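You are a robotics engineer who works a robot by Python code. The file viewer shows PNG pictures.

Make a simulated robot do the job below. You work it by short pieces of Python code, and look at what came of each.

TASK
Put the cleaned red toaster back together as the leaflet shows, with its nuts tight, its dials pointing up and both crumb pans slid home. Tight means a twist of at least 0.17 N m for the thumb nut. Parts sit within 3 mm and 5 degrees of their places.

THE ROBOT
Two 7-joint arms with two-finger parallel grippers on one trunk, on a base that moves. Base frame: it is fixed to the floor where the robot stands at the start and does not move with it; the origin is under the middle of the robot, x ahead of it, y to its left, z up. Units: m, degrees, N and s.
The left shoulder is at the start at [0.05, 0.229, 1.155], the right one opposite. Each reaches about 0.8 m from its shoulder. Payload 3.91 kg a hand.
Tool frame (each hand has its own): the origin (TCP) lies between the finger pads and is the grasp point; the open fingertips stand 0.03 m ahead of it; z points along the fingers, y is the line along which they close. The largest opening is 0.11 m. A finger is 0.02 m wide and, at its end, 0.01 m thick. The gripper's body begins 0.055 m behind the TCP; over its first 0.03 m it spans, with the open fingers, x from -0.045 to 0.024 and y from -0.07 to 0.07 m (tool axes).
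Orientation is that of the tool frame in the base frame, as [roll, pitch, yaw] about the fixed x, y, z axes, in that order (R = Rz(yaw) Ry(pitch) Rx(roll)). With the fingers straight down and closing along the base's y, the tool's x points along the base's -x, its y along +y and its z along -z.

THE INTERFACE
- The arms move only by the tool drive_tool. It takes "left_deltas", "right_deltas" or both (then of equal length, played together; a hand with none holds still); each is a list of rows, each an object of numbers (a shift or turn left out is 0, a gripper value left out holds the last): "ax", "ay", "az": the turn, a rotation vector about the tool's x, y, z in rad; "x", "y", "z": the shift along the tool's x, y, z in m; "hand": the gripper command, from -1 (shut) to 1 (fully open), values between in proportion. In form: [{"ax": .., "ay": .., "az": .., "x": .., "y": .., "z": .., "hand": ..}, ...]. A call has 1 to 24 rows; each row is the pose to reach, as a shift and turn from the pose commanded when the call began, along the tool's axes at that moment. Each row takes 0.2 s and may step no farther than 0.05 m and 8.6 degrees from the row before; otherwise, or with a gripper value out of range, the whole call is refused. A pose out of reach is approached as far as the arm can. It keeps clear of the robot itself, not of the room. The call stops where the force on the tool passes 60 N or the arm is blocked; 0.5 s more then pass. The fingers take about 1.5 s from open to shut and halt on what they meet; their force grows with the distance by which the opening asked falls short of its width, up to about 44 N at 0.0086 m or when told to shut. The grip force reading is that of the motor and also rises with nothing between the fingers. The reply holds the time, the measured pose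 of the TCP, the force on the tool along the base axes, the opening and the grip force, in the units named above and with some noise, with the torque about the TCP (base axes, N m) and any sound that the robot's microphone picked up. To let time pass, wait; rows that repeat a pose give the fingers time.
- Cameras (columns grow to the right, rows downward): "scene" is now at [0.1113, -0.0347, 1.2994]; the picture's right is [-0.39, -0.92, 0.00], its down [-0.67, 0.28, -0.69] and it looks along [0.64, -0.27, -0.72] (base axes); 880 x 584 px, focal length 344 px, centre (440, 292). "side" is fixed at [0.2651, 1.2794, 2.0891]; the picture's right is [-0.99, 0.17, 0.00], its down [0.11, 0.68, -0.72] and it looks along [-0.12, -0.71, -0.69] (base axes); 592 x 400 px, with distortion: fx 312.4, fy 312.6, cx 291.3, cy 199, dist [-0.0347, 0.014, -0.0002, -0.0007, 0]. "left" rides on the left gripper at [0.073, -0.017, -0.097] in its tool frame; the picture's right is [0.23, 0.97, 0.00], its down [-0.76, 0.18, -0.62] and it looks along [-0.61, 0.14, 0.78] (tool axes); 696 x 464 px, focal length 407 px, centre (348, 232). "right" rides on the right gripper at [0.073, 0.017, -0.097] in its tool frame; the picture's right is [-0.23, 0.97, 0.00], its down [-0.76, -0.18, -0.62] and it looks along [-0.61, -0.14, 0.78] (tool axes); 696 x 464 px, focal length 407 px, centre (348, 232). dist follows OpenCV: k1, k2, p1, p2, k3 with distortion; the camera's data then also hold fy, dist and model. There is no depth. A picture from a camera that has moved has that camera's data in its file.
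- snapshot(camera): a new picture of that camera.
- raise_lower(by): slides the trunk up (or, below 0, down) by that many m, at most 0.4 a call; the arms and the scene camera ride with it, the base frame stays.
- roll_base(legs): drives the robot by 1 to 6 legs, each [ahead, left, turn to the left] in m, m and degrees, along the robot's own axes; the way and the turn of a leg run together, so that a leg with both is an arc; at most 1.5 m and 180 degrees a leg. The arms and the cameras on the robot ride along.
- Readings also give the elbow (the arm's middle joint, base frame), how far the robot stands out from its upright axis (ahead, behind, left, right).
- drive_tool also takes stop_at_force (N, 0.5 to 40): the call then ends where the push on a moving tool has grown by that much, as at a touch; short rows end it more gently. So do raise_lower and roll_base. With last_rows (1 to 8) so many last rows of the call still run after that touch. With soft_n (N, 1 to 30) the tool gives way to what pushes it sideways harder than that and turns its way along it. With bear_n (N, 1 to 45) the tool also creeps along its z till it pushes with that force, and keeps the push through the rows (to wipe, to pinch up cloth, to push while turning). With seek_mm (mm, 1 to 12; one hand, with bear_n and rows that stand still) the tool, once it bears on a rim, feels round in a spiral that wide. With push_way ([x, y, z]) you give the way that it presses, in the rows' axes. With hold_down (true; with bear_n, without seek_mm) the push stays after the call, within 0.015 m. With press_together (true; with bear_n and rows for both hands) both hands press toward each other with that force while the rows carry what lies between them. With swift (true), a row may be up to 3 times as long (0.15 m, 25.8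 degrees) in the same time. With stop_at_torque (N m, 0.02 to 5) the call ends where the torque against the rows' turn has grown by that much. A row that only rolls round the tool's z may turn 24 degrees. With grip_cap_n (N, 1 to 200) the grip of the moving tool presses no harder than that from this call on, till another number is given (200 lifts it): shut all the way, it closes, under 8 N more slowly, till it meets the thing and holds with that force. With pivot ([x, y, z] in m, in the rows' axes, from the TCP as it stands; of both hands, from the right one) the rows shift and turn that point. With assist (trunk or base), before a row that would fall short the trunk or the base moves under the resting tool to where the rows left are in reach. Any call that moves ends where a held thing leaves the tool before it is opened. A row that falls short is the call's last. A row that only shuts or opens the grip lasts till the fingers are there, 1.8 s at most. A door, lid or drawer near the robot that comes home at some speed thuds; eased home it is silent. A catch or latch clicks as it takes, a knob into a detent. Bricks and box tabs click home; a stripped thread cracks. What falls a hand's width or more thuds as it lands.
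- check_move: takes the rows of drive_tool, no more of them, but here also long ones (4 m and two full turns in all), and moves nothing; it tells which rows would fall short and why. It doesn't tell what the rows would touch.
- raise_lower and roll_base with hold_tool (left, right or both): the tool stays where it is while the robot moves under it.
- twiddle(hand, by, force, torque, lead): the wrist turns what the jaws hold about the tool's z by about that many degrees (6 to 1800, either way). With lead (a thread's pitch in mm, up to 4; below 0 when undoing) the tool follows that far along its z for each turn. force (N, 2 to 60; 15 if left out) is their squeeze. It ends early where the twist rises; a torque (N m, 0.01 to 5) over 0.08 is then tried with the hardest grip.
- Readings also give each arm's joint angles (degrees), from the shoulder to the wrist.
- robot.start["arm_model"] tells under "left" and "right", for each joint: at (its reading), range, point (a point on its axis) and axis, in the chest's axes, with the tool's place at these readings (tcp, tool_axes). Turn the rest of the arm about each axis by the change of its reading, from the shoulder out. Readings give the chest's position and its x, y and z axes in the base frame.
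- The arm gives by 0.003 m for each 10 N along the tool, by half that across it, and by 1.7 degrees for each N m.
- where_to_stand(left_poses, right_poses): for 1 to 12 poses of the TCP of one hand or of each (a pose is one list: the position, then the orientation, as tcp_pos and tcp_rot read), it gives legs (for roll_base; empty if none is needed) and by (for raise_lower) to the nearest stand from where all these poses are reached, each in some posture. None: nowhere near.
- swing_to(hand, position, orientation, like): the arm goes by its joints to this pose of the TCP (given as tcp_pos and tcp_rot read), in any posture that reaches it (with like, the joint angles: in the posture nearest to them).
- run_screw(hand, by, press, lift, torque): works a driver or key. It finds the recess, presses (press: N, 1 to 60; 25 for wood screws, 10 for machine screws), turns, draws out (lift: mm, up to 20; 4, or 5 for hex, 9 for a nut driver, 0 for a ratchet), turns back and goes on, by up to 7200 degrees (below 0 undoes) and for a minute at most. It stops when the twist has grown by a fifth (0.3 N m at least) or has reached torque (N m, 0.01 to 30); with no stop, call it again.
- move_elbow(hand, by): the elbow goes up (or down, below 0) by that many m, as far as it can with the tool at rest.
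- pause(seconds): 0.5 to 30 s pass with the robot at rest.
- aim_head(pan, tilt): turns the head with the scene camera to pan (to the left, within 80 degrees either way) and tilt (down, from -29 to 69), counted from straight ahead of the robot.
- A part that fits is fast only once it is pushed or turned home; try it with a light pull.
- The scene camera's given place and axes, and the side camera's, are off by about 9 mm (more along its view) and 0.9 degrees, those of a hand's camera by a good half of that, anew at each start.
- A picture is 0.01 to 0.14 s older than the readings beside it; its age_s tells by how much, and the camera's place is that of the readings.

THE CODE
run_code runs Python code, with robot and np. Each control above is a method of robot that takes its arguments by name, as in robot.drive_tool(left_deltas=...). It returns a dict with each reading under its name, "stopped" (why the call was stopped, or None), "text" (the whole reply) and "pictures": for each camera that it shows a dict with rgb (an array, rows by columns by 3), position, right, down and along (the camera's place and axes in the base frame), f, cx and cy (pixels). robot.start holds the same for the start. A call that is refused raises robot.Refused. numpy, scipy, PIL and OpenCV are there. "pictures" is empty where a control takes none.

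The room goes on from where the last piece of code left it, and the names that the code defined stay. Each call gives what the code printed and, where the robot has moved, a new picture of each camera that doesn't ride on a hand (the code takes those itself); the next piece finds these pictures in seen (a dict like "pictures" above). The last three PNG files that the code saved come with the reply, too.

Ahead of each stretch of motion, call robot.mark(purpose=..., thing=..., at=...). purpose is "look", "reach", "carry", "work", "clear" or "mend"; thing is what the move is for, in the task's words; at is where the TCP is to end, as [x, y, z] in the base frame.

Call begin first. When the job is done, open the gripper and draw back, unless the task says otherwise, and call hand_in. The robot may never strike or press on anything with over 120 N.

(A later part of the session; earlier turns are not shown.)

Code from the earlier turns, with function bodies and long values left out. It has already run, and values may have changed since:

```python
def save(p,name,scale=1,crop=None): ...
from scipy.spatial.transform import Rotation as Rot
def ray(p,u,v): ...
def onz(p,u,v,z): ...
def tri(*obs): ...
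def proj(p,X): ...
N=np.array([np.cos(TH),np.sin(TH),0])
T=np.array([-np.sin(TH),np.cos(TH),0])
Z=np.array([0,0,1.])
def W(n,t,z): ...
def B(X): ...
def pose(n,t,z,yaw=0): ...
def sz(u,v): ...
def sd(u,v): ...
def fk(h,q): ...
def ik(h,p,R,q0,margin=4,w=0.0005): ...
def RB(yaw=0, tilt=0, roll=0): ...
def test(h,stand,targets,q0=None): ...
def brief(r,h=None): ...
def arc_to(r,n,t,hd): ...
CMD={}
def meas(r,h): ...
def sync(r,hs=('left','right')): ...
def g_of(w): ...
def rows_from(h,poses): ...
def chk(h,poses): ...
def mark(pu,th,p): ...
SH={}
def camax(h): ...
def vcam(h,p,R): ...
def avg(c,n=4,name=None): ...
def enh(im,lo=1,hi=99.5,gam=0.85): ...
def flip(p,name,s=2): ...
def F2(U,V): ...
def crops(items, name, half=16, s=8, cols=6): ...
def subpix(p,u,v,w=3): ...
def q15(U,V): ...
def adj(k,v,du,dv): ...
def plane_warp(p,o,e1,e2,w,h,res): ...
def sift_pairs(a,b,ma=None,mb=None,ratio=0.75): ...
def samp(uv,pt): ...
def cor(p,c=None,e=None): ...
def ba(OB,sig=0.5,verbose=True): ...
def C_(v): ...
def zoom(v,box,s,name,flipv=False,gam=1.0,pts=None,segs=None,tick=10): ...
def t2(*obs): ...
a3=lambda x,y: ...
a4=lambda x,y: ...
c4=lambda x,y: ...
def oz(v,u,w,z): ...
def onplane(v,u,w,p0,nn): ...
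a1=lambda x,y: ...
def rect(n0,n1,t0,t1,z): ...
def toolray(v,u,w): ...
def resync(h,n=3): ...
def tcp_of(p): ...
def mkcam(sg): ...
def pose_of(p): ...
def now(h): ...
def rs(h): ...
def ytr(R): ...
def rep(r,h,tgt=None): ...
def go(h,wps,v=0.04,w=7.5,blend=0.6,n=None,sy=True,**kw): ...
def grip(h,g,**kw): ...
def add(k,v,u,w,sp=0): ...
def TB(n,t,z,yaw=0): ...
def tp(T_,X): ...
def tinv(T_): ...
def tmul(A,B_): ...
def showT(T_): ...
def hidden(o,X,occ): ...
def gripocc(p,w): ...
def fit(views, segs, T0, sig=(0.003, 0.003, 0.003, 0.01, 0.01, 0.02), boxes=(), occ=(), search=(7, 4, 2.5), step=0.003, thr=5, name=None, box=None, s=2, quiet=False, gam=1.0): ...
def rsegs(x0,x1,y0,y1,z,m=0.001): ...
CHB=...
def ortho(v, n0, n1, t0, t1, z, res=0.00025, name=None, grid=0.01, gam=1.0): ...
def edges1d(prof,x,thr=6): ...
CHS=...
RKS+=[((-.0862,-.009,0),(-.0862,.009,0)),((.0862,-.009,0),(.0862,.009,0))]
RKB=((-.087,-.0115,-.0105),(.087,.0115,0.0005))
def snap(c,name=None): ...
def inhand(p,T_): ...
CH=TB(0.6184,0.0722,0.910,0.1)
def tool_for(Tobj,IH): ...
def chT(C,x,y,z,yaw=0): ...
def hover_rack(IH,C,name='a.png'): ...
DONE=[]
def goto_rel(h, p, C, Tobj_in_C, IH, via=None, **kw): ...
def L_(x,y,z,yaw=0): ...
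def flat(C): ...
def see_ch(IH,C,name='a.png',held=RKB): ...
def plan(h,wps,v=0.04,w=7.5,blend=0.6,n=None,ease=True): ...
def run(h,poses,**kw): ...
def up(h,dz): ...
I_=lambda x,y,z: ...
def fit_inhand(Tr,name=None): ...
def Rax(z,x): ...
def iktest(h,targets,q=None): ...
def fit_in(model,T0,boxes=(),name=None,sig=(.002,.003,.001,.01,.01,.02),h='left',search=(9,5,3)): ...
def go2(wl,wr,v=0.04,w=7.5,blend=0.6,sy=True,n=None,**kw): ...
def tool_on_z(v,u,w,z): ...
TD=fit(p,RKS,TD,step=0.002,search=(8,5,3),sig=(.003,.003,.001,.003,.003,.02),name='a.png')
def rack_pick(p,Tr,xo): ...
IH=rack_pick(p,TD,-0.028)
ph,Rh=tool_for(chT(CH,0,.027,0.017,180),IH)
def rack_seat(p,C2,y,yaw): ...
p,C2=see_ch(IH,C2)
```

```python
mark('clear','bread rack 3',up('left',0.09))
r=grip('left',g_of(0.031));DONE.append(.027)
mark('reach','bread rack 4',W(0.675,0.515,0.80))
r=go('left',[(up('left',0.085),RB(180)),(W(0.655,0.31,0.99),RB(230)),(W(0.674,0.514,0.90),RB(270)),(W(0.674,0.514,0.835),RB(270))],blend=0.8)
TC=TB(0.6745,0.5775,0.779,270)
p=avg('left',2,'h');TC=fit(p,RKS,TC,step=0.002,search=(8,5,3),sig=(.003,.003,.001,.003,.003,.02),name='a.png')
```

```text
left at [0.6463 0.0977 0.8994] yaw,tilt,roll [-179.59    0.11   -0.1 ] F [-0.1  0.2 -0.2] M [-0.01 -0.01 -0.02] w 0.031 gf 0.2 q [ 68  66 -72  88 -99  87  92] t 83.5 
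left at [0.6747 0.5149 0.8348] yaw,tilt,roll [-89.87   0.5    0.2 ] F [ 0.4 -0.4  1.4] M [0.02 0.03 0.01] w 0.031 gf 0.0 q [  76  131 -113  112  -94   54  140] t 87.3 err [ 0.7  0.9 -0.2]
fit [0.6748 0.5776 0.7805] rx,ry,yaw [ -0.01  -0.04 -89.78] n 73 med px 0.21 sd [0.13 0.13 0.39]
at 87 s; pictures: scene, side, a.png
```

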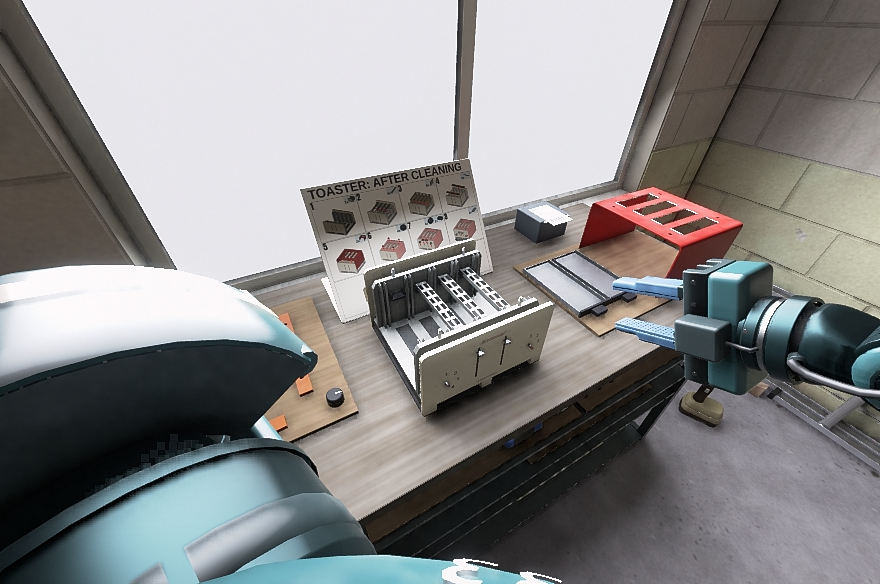

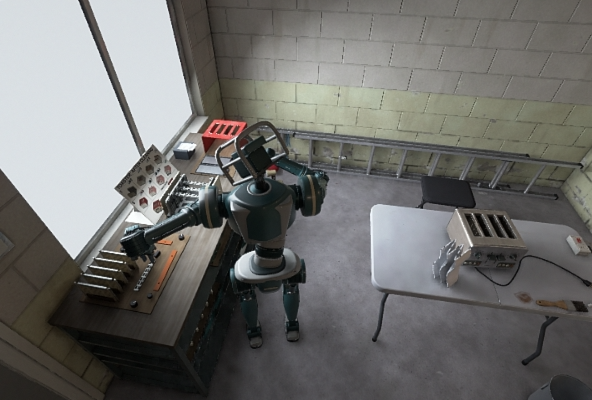

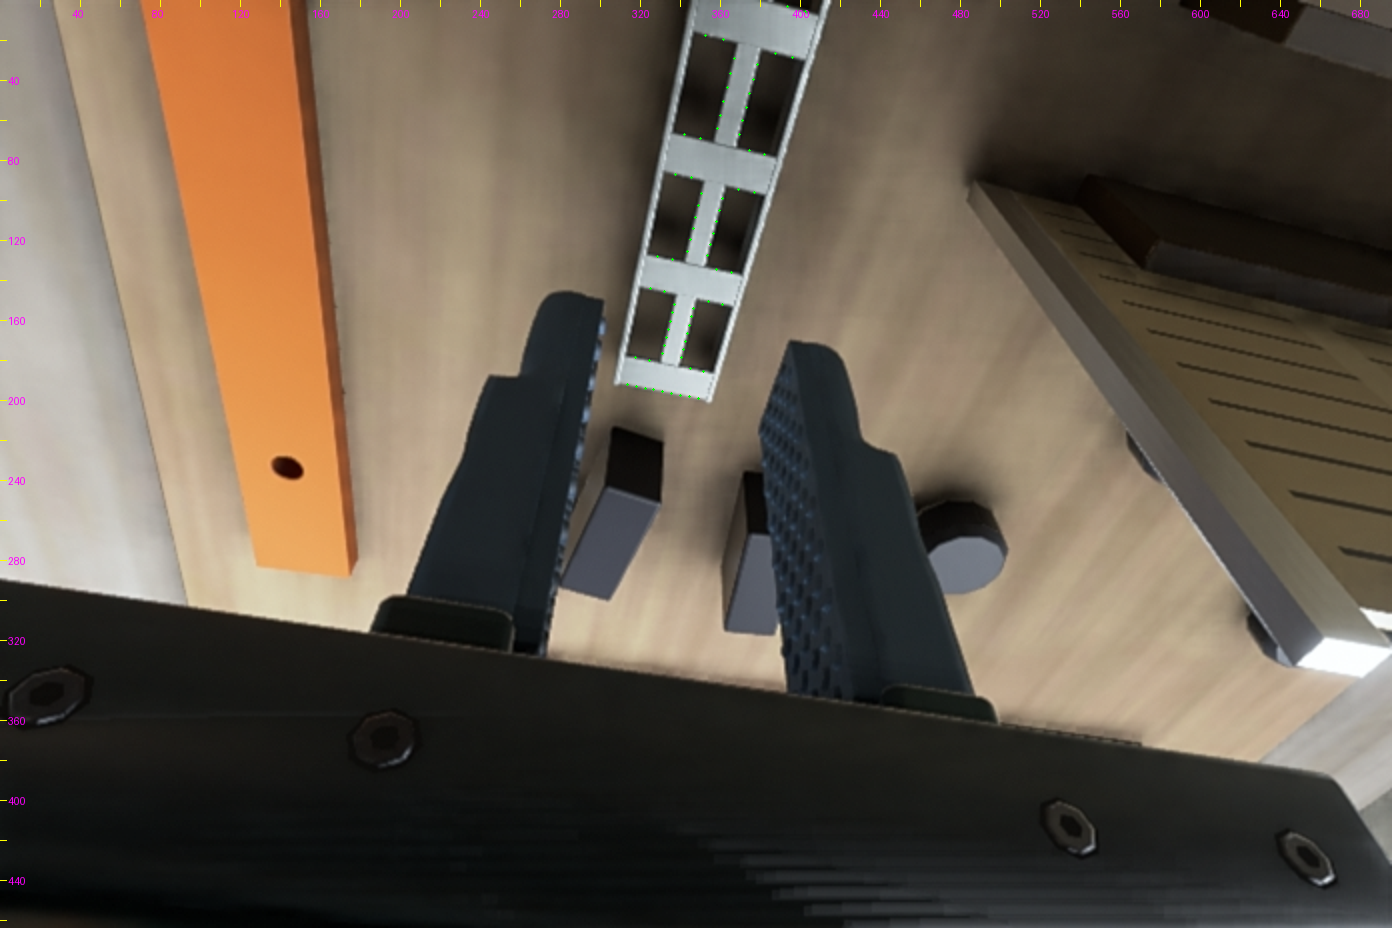

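```python
SH['bv1']=p
IH=rack_pick(p,TC,0.0625)
CH=TB(0.6176,0.072,0.9097,0.1)
ph,Rh=tool_for(chT(CH,0,.081,0.017,180),IH)
mark('carry','bread rack 4',tool_for(chT(CH,0,.081,-0.029,180),IH)[0])
r=go('left',[(up('left',0.09)-T*0.003,None),(W(0.645,0.42,0.98),RB(255)),(ph+Z*0.04,Rh),(ph,Rh)],v=0.035,blend=0.8)
p,C2=see_ch(IH,CH)
```

```text
left at [0.6746 0.5139 0.7975] yaw,tilt,roll [-89.85  -0.38   0.06] F [-0.3  0.5  0. ] M [-0.02 -0.02  0.01] w 0.031 gf 0.0 q [  76  127 -120  109  -96   49  143] t 89.7 err [-0.4 -1.2  0. ]
  > stopped in row 8 (left hand): the force on the tool changed by as much as was asked; the commanded pose now lies on the row's line, as far along as the tool got
left at [0.6746 0.5127 0.7988] yaw,tilt,roll [-89.82  -0.29  -0.06] F [ 1.1  0.5 -0.7] M [-0.01 -0.   -0.02] w 0.0209 gf 21.1 q [  77  126 -120  108  -96   49  143] t 90.9 
fit [0.6745 0.5772 0.7797] rx,ry,yaw [ -0.04   0.24 -89.46] n 74 med px 0.17 sd [0.11 0.1  0.41]
in hand [0.0644 0.0001 0.0194] [ 0.02 -0.06  0.36]
left at [0.553  0.1542 0.9452] yaw,tilt,roll [179.77   0.01  -0.31] F [0.  0.2 0. ] M [-0.02  0.05  0.  ] w 0.0209 gf 21.1 q [ 64  74 -65 116 -96  93 111] t 95.3 err [-0.   0.7 -0.8]
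fit [0.616  0.071  0.9091] rx,ry,yaw [-0.01 -0.02  0.1 ] n 90 med px 0.14 sd [0.21 0.28 0.2 ]
part in chassis [0.0016 0.0829 0.0167] [  -0.3    -0.08 -179.97]
at 95 s; pictures: scene, side, b.png, a.png
```

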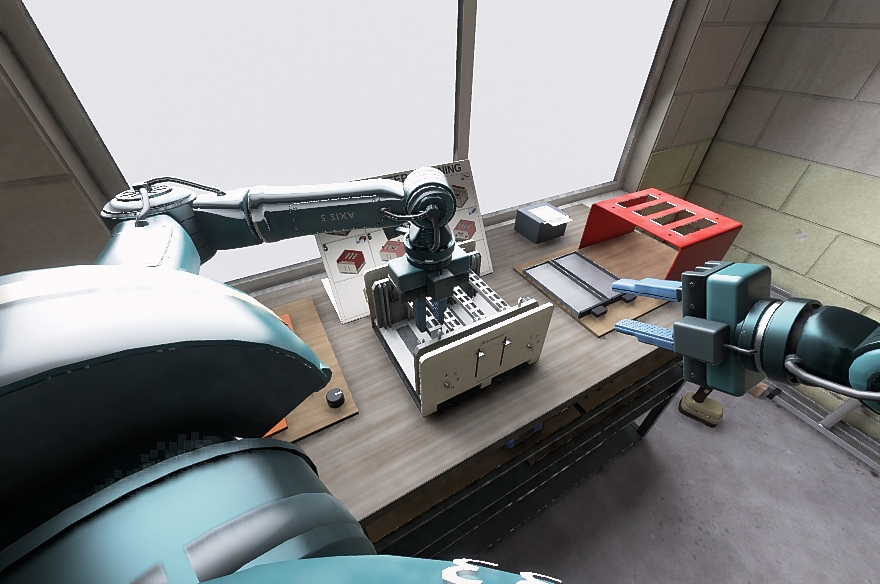

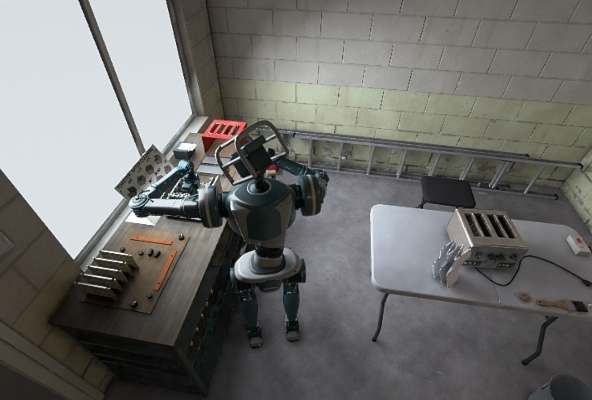

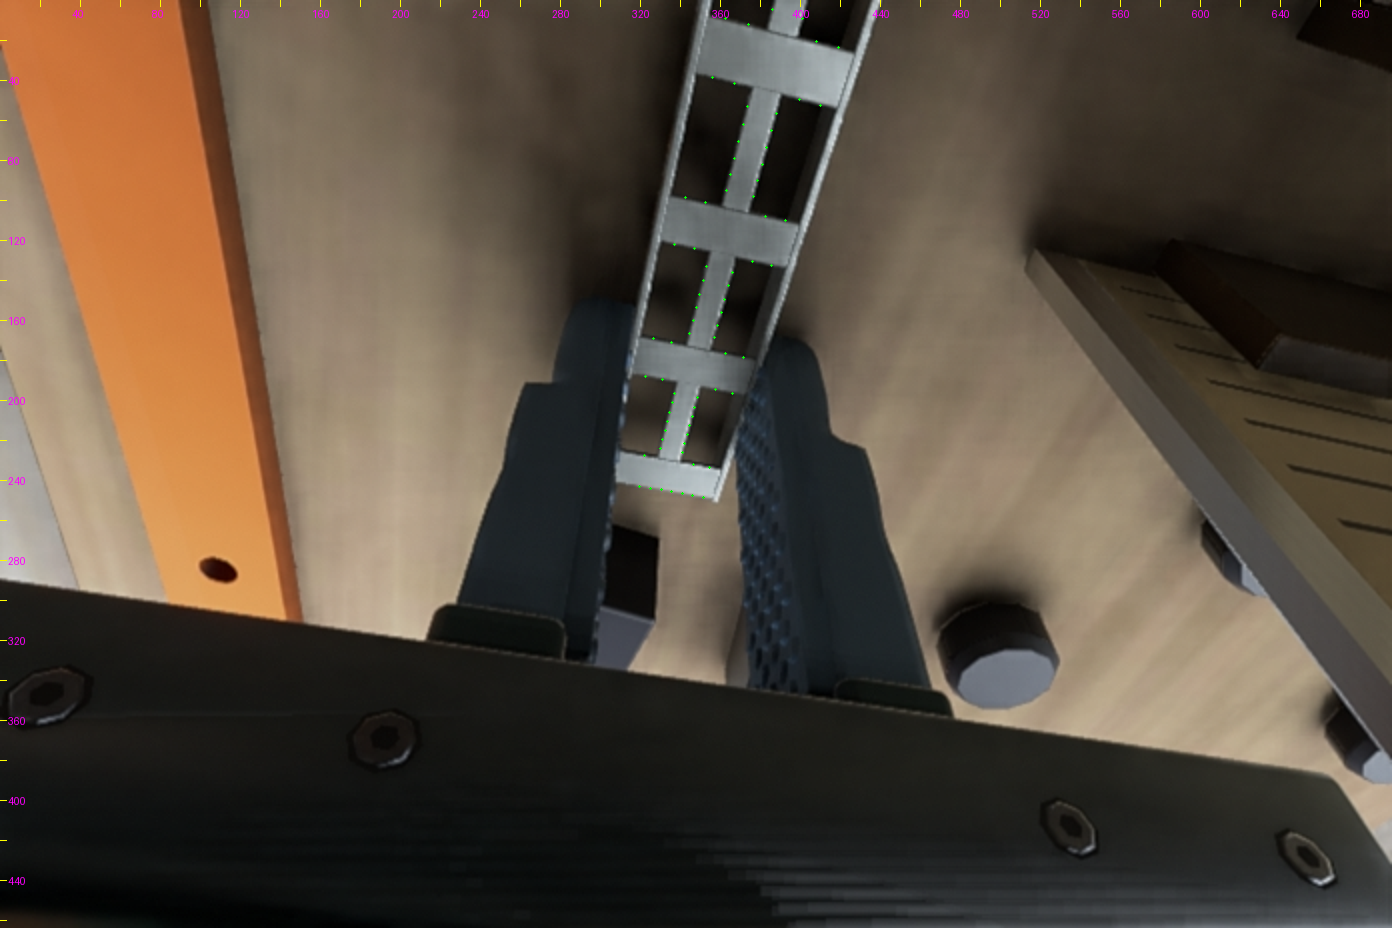

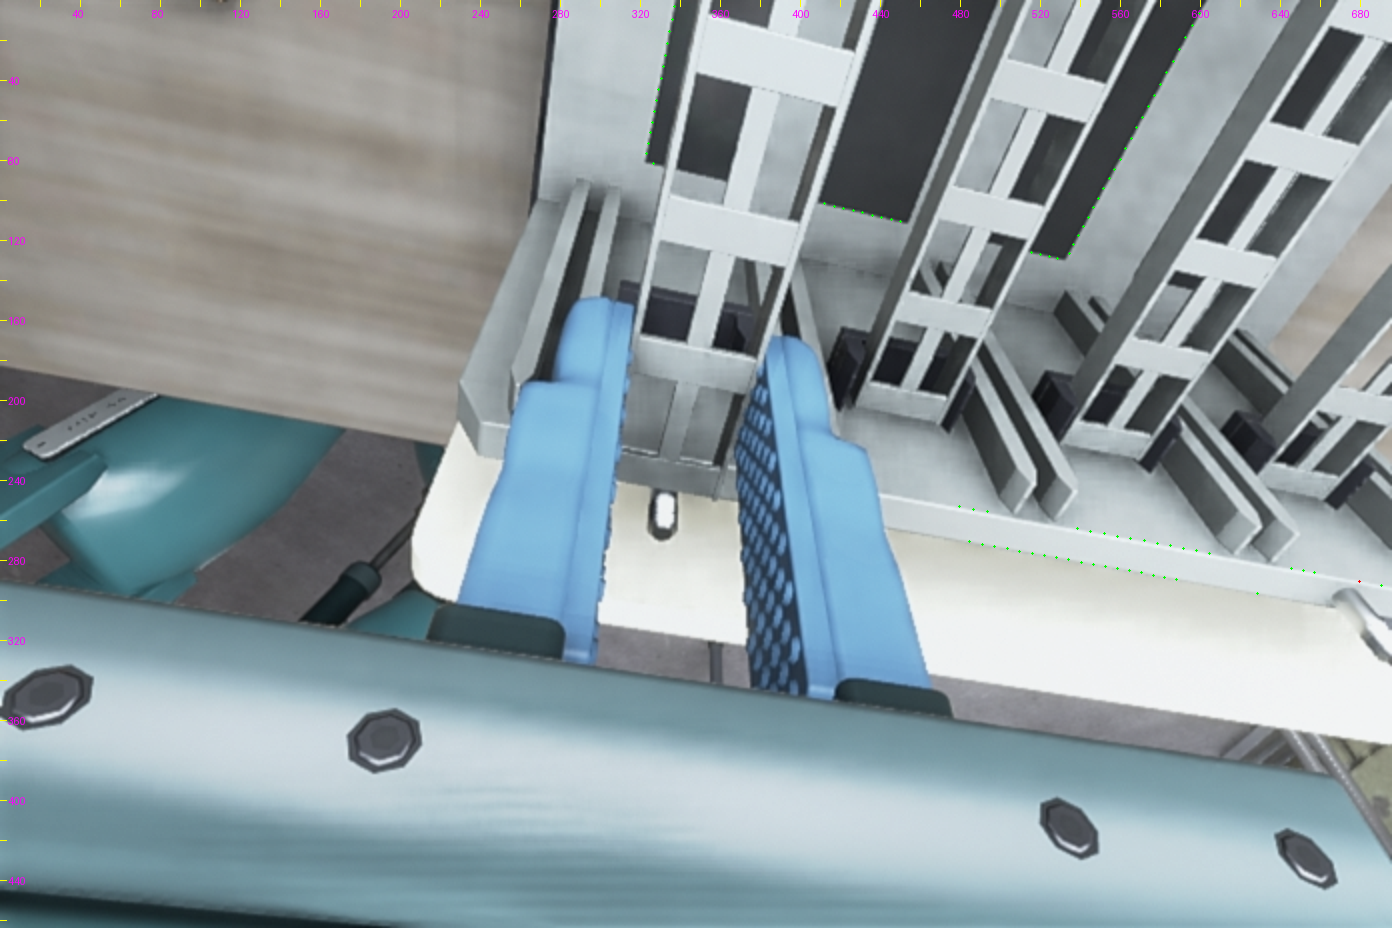

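```python
r=goto_rel('left',p,flat(C2),L_(0,.081,0.0125,180),IH,n=2)
p,C2=see_ch(IH,C2,None)
X=tmul(tinv(C2),tmul((p['R'],p['tcp']),IH))[1]
if abs(X[0])<0.0012:
    r=goto_rel('left',p,flat(C2),L_(0.0003,.081,-0.032,180),IH,via=[L_(0,.081,0.005,180)],v=0.005,blend=0.2,stop_at_force=3.5)
    p,C2=see_ch(IH,C2)
```

```text
left at [0.5514 0.1541 0.9418] yaw,tilt,roll [179.73  -0.12   0.45] F [-0.8 -0.4 -0.5] M [ 0.03 -0.01  0.  ] w 0.0209 gf 21.3 q [ 64  74 -66 117 -97  92 111] t 95.9 err [0.  1.7 0.9]
fit [0.6169 0.0712 0.9097] rx,ry,yaw [-0.16 -0.    0.21] n 134 med px 0.28 sd [0.2  0.24 0.19]
part in chassis [-0.0007  0.0823  0.0131] [  0.31   0.06 179.88]
left at [0.5519 0.1518 0.9112] yaw,tilt,roll [179.84   0.07  -0.24] F [-0.1 -0.5  0.8] M [0.01 0.01 0.02] w 0.0209 gf 21.3 q [  60   73  -67  115 -100   89  111] t 98.0 err [-0.4 -0.7 14.2]
  > stopped in row 8 (left hand): the force on the tool changed by as much as was asked; the commanded pose now lies on the row's line, as far along as the tool got
fit [0.6169 0.0716 0.9086] rx,ry,yaw [-0.12 -0.07  0.36] n 144 med px 0.24 sd [0.22 0.19 0.12]
part in chassis [-0.0001  0.0801 -0.0168] [ -0.34  -0.19 179.84]
at 98 s; pictures: scene, side, a.png
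```

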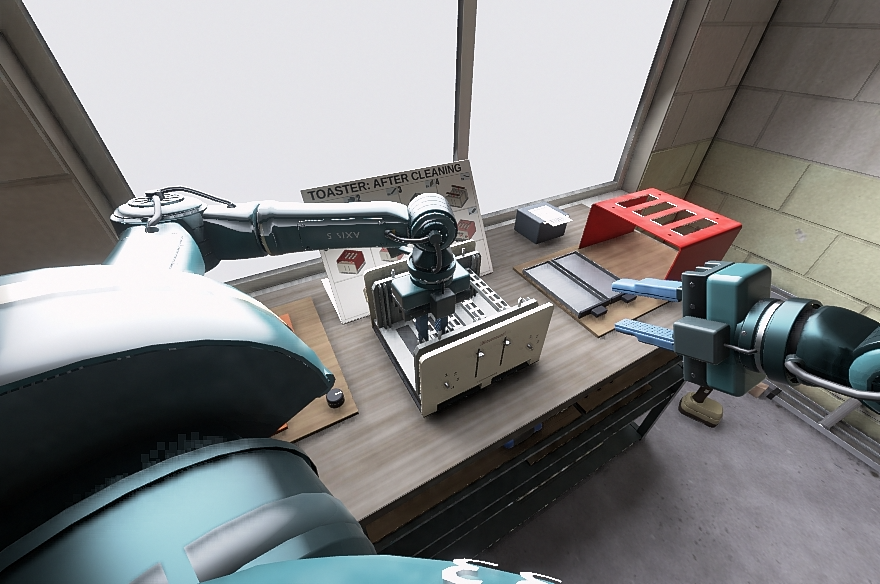

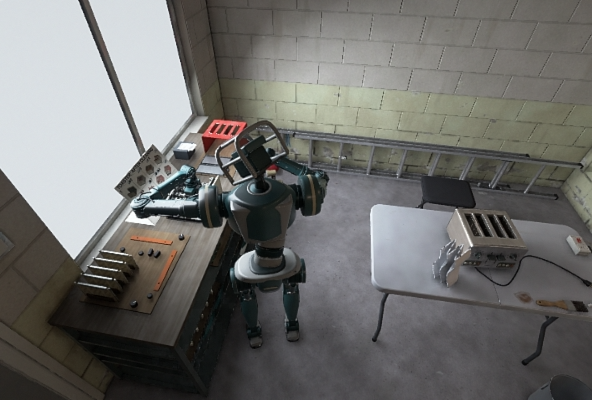

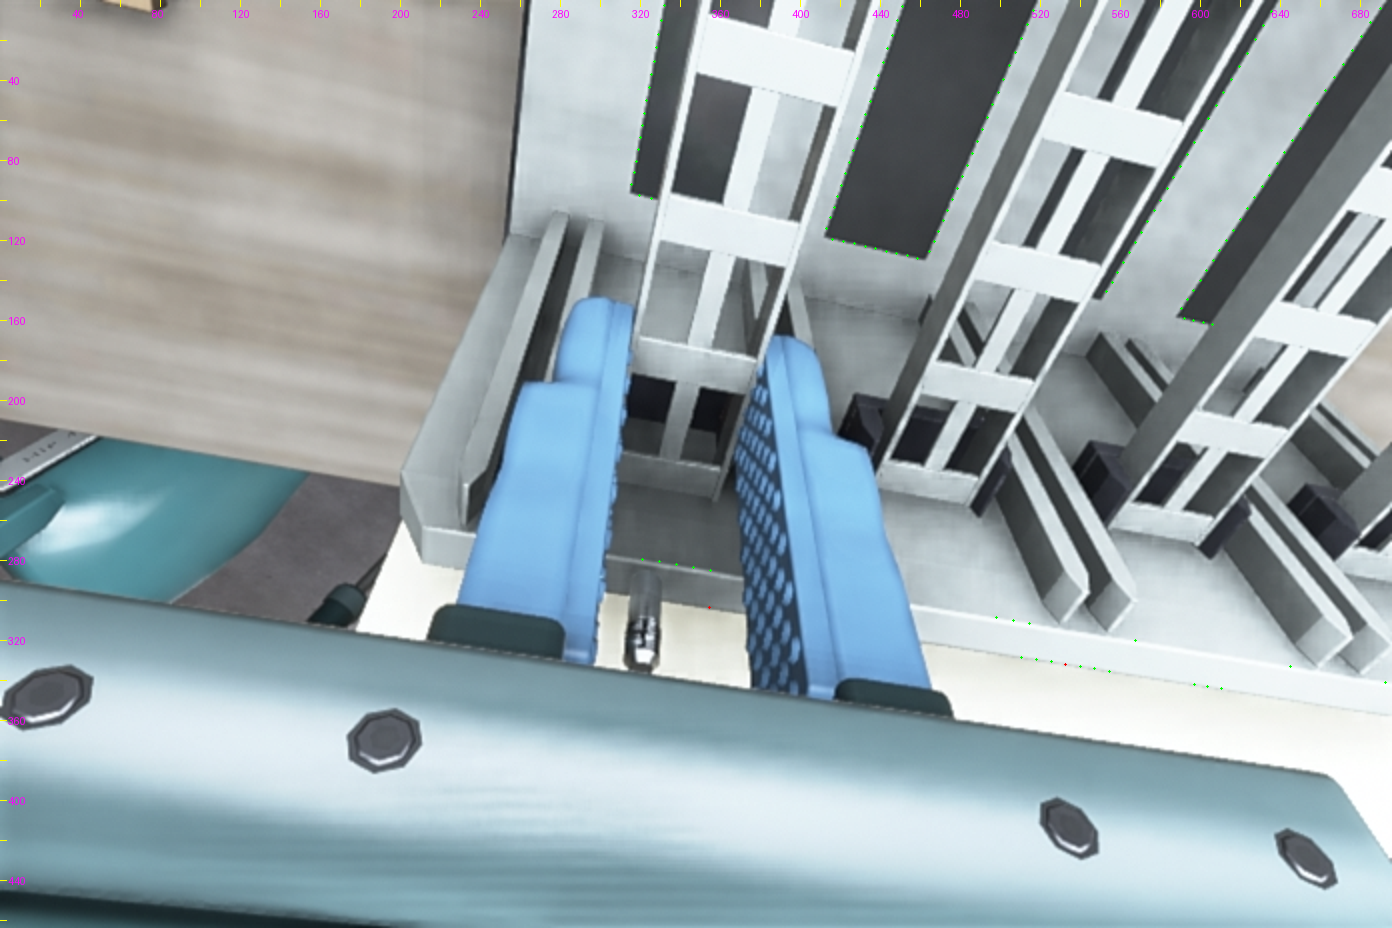

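```python
r=goto_rel('left',p,flat(C2),L_(0.0012,.081,-0.032,180),IH,via=[L_(0.0012,.081,-0.0165,180)],v=0.003,blend=0.0,stop_at_force=4)
p,C2=see_ch(IH,C2)
```

```text
left at [0.5528 0.154  0.9117] yaw,tilt,roll [179.85  -0.02  -0.21] F [ 0.8 -1.2  0.5] M [-0.    0.03  0.01] w 0.0209 gf 21.3 q [  60   73  -67  115 -100   88  110] t 99.2 err [-0.4  1.3 15.7]
  > stopped in row 3 (left hand): the force on the tool changed by as much as was asked; the commanded pose now lies on the row's line, as far along as the tool got
fit [0.6169 0.0727 0.9093] rx,ry,yaw [-0.13 -0.15  0.32] n 149 med px 0.24 sd [0.21 0.19 0.12]
part in chassis [ 0.0007  0.0812 -0.0168] [ -0.32  -0.18 179.89]
at 99 s; pictures: scene, side, a.png
```

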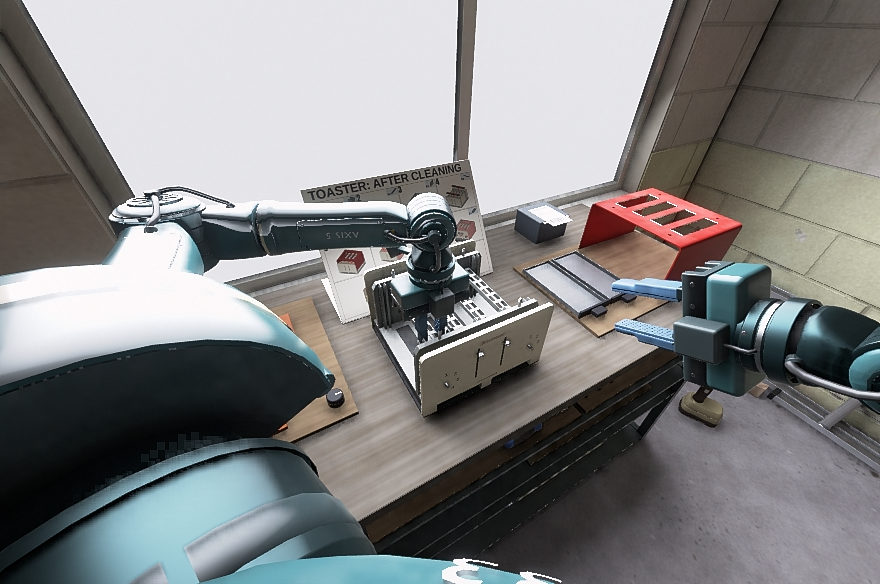

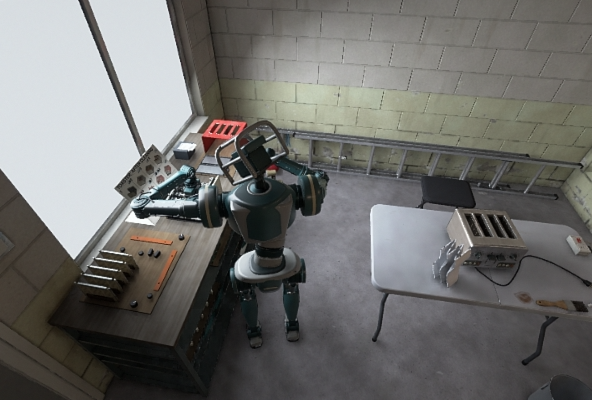

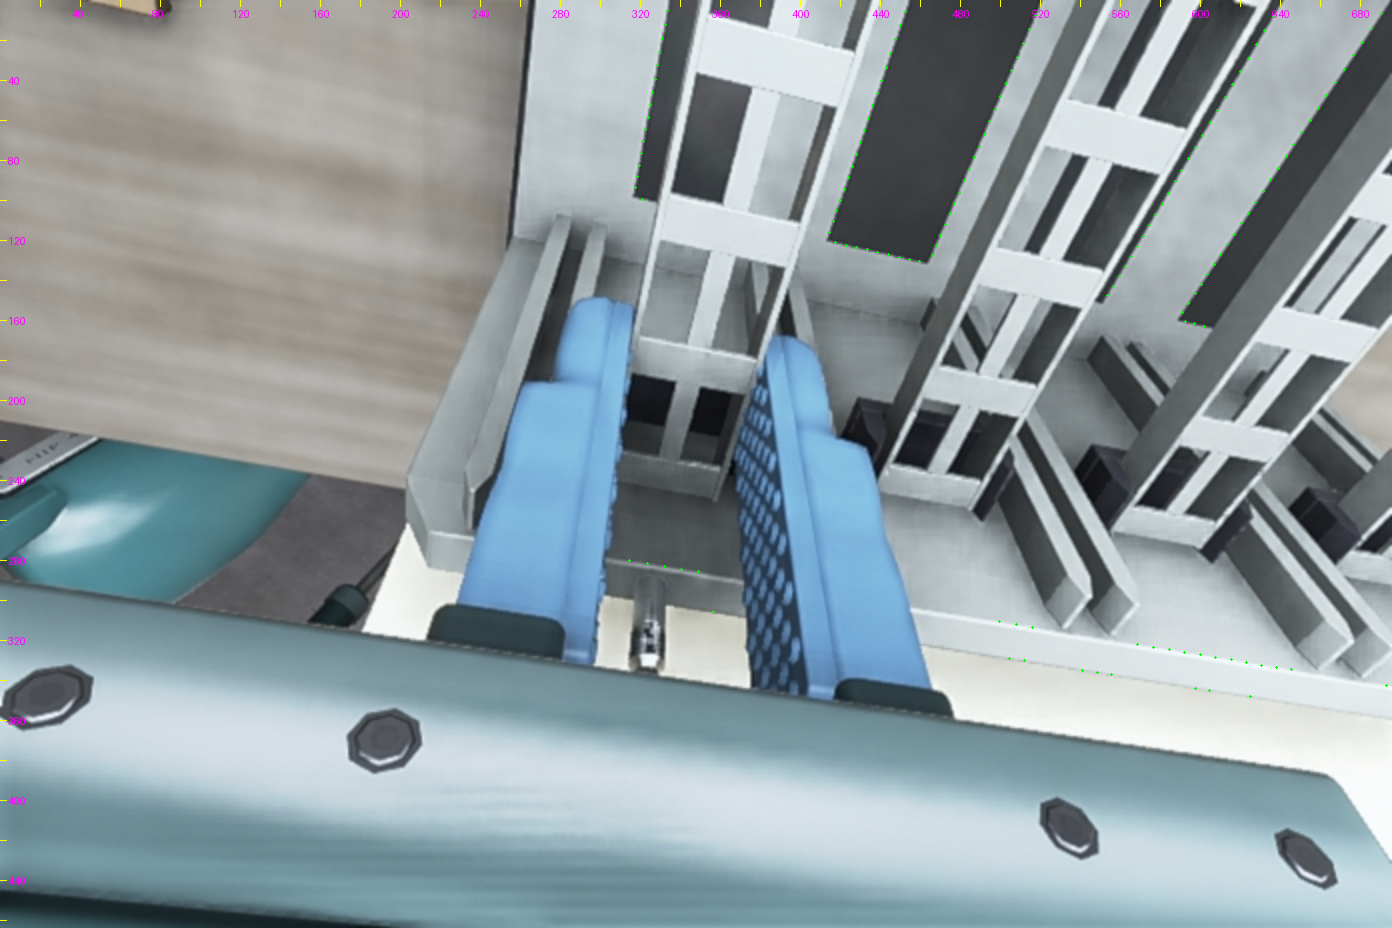

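```python
rs('left');p0,Ra=CMD['left'];pv=p0+Ra@np.array([-0.01,0,0.03])
def about(p0,Ra,pv,axis,deg):
    Rr_=Rot.from_rotvec(np.array(axis)*np.radians(deg)).as_matrix();return pv+Rr_@(p0-pv),Rr_@Ra
ps=[(*about(p0+Z*0.0004-N*0.0007,Ra,pv,T,a),-1) for a in(1.3,2.6,3.7)]
r=run('left',ps,stop_at_force=4)
mark('clear','bread rack 4',up('left',0.09))
r=grip('left',g_of(0.027));DONE.append(.081)
r=go('left',[(up('left',0.04),None,g_of(0.03)),(W(0.60,0.15,1.02),RB(180),g_of(0.03))],blend=0.8)
p=avg('left',2,'h');C2=fit(p,CHS,CH,boxes=CHB,occ=[(chT(CH,0,y,-.029),*RKB) for y in DONE],sig=(.003,.003,.003,.002,.002,.01))
for y in DONE: print(tmul(tinv(C2),fit(p,RKS,chT(C2,0,y,-.0287),step=0.002,search=(4,3),sig=(.002,.002,.003,.02,.02,.02),name='a.png'))[1])
sc=avg('scene',4);zoom(sc,(360,230,560,360),6,'b.png',tick=0)
```

```text
left at [0.5518 0.1542 0.9108] yaw,tilt,roll [179.84   3.53  -0.02] F [ 0.2 -1.3  2.2] M [0.01 0.   0.01] w 0.0209 gf 22.0 q [ 60  74 -66 113 -96  87 108] t 100.2 err [-2.2  0.2 -0.7]
left at [0.5516 0.154  0.9109] yaw,tilt,roll [179.83   3.58   0.  ] F [ 0.8 -0.2  2.5] M [ 0.02  0.03 -0.01] w 0.0271 gf 0.1 q [ 60  74 -66 113 -96  87 108] t 100.7 
left at [0.6016 0.1507 1.0197] yaw,tilt,roll [-179.91    0.1    -0.02] F [-0.3  0.8  0.5] M [-0.03 -0.01 -0.02] w 0.0299 gf 0.0 q [ 71  74 -58 107 -91 104 102] t 102.2 err [ 1.6  0.7 -0.3]
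fit [0.6157 0.071  0.9082] rx,ry,yaw [ 0.01 -0.02  0.08] n 177 med px 0.13 sd [0.23 0.19 0.23]
fit [ 0.6164 -0.0088  0.8806] rx,ry,yaw [-1.12 -0.47 -0.02] n 135 med px 0.26 sd [0.11 0.41 0.55]
[ 0.0007 -0.0798 -0.0276]
fit [0.6172 0.0454 0.8805] rx,ry,yaw [-0.61 -0.35  0.4 ] n 115 med px 0.26 sd [0.2  0.46 0.89]
[ 0.0015 -0.0256 -0.0277]
fit [0.616  0.0979 0.8801] rx,ry,yaw [0.2  0.11 0.06] n 78 med px 0.17 sd [0.23 0.3  1.02]
[ 0.0003  0.0269 -0.0281]
fit [0.6156 0.1523 0.8808] rx,ry,yaw [ 0.01 -0.53  0.21] n 103 med px 0.27 sd [0.4  0.12 1.49]
[ 0.      0.0814 -0.0274]
at 102 s; pictures: scene, side, a.png, b.png
```

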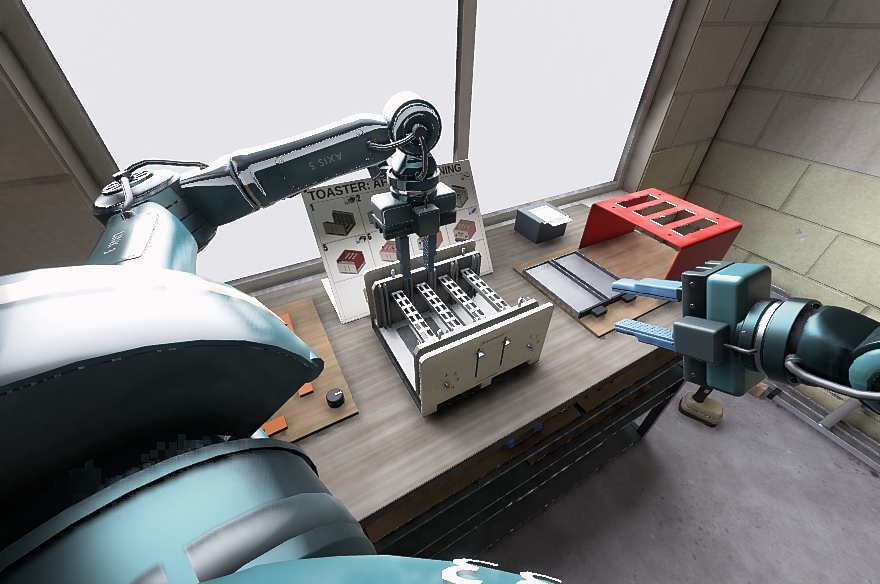

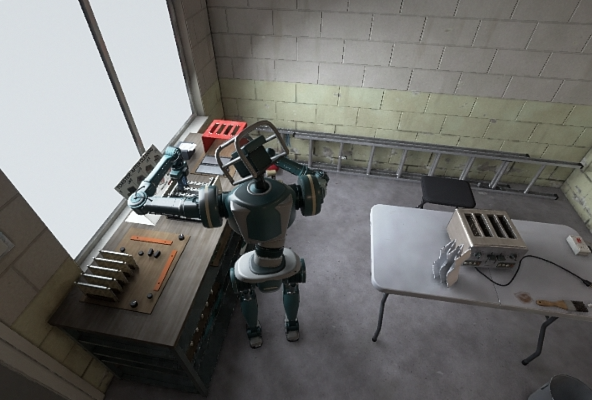

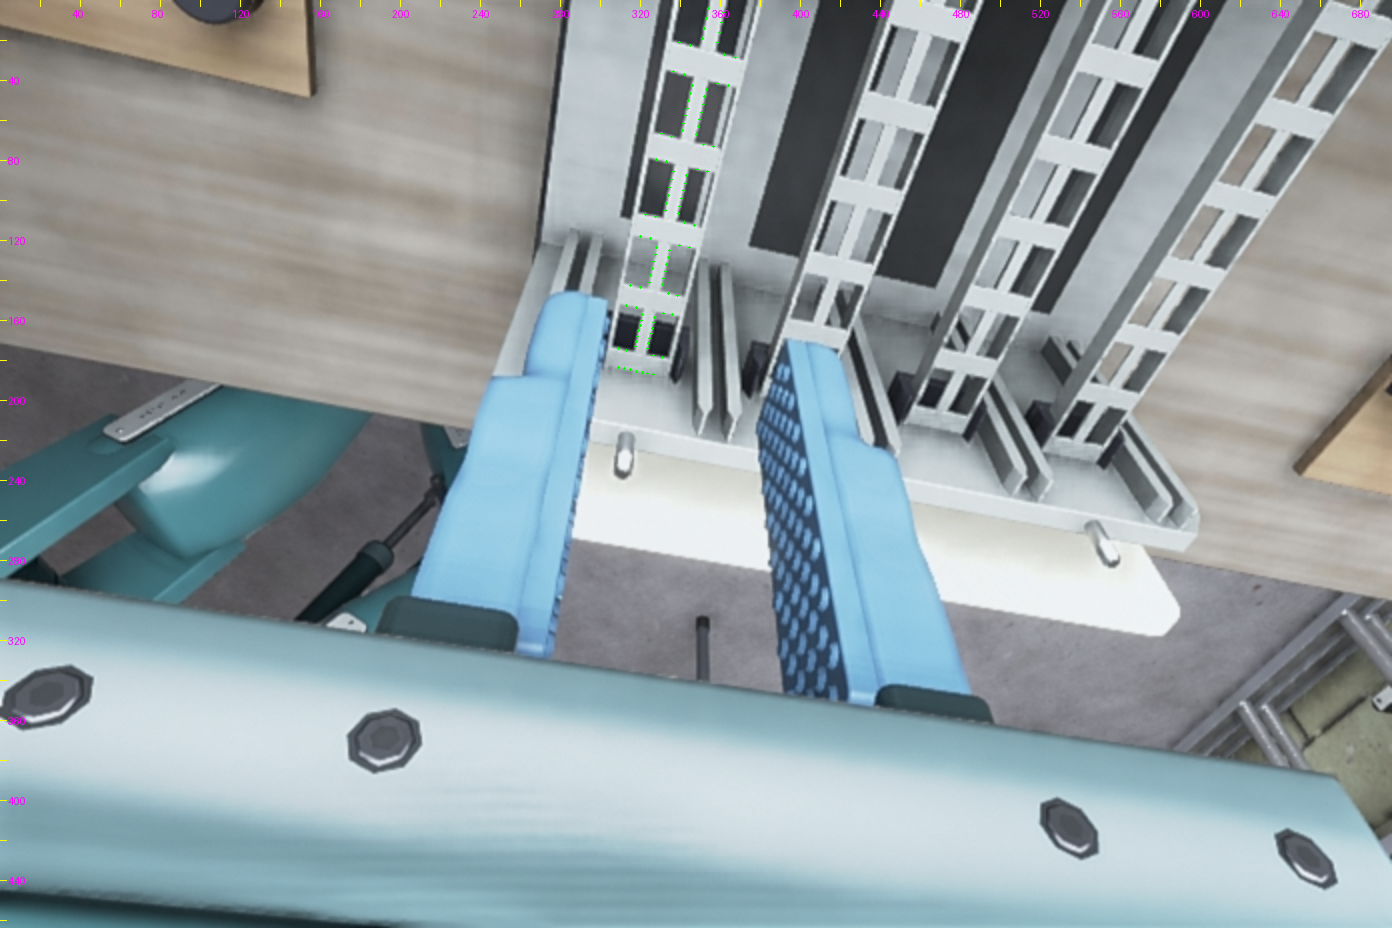

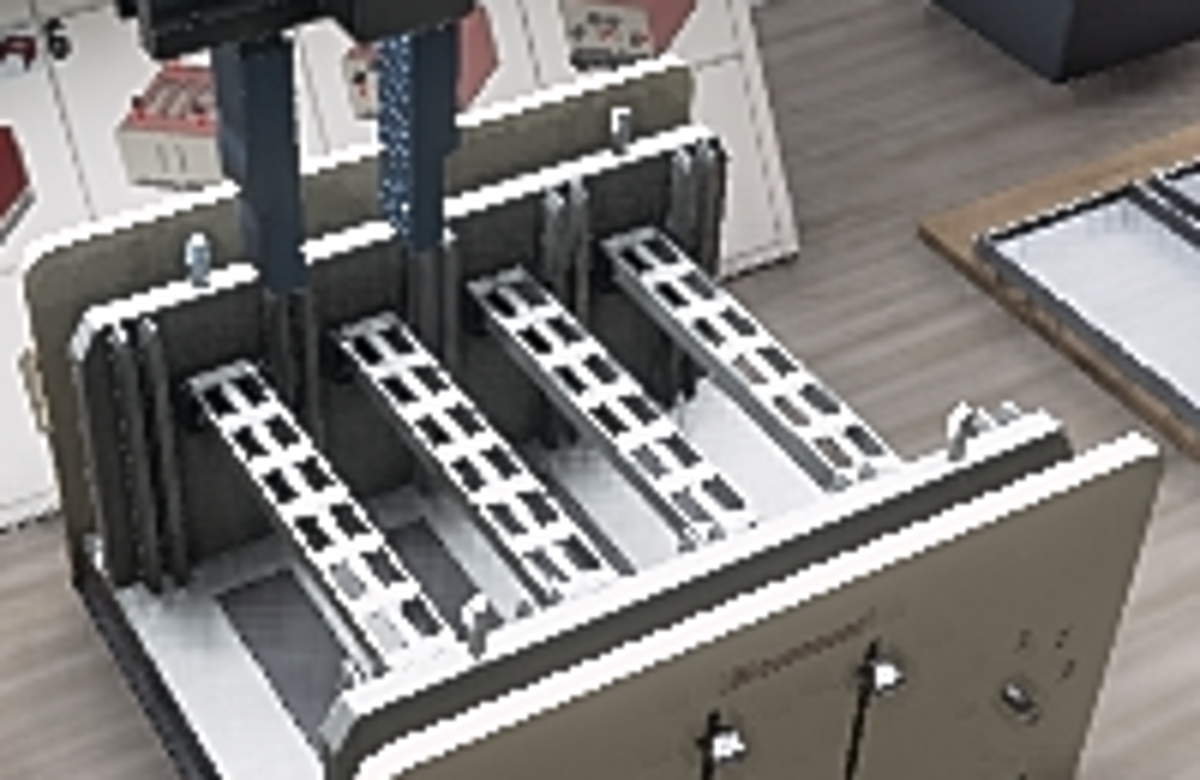

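```python
mark('reach','element board 1',W(0.81,0.55,0.893))
ps=plan('left',[(W(0.72,0.40,1.0),RB(180),g_of(0.028)),(W(0.80,0.545,0.96),RB(180),None),(W(0.81,0.55,0.935),RB(180),None)],blend=0.8);chk('left',ps)
r=go('left',[(W(0.72,0.40,1.0),RB(180),g_of(0.028)),(W(0.80,0.545,0.97),RB(180),None),(W(0.81,0.55,0.94),RB(180),None)],blend=0.8)
p=avg('left',4,'bv2');zoom(p,(0,0,696,464),2,'a.png',tick=20)
zoom('m1',(480,140,696,370),5,'b.png',tick=10)
```

```text
check: every row is in reach
left at [0.8095 0.5488 0.9377] yaw,tilt,roll [179.91   0.02  -0.02] F [ 0.2  0.2 -0.3] M [ 0.02 -0.02  0.02] w 0.0282 gf 0.1 q [ 74 123 -93  81 -78  75  27] t 105.4 err [-0.5 -1.2 -2.3]
at 105 s; pictures: scene, side, a.png, b.png
```

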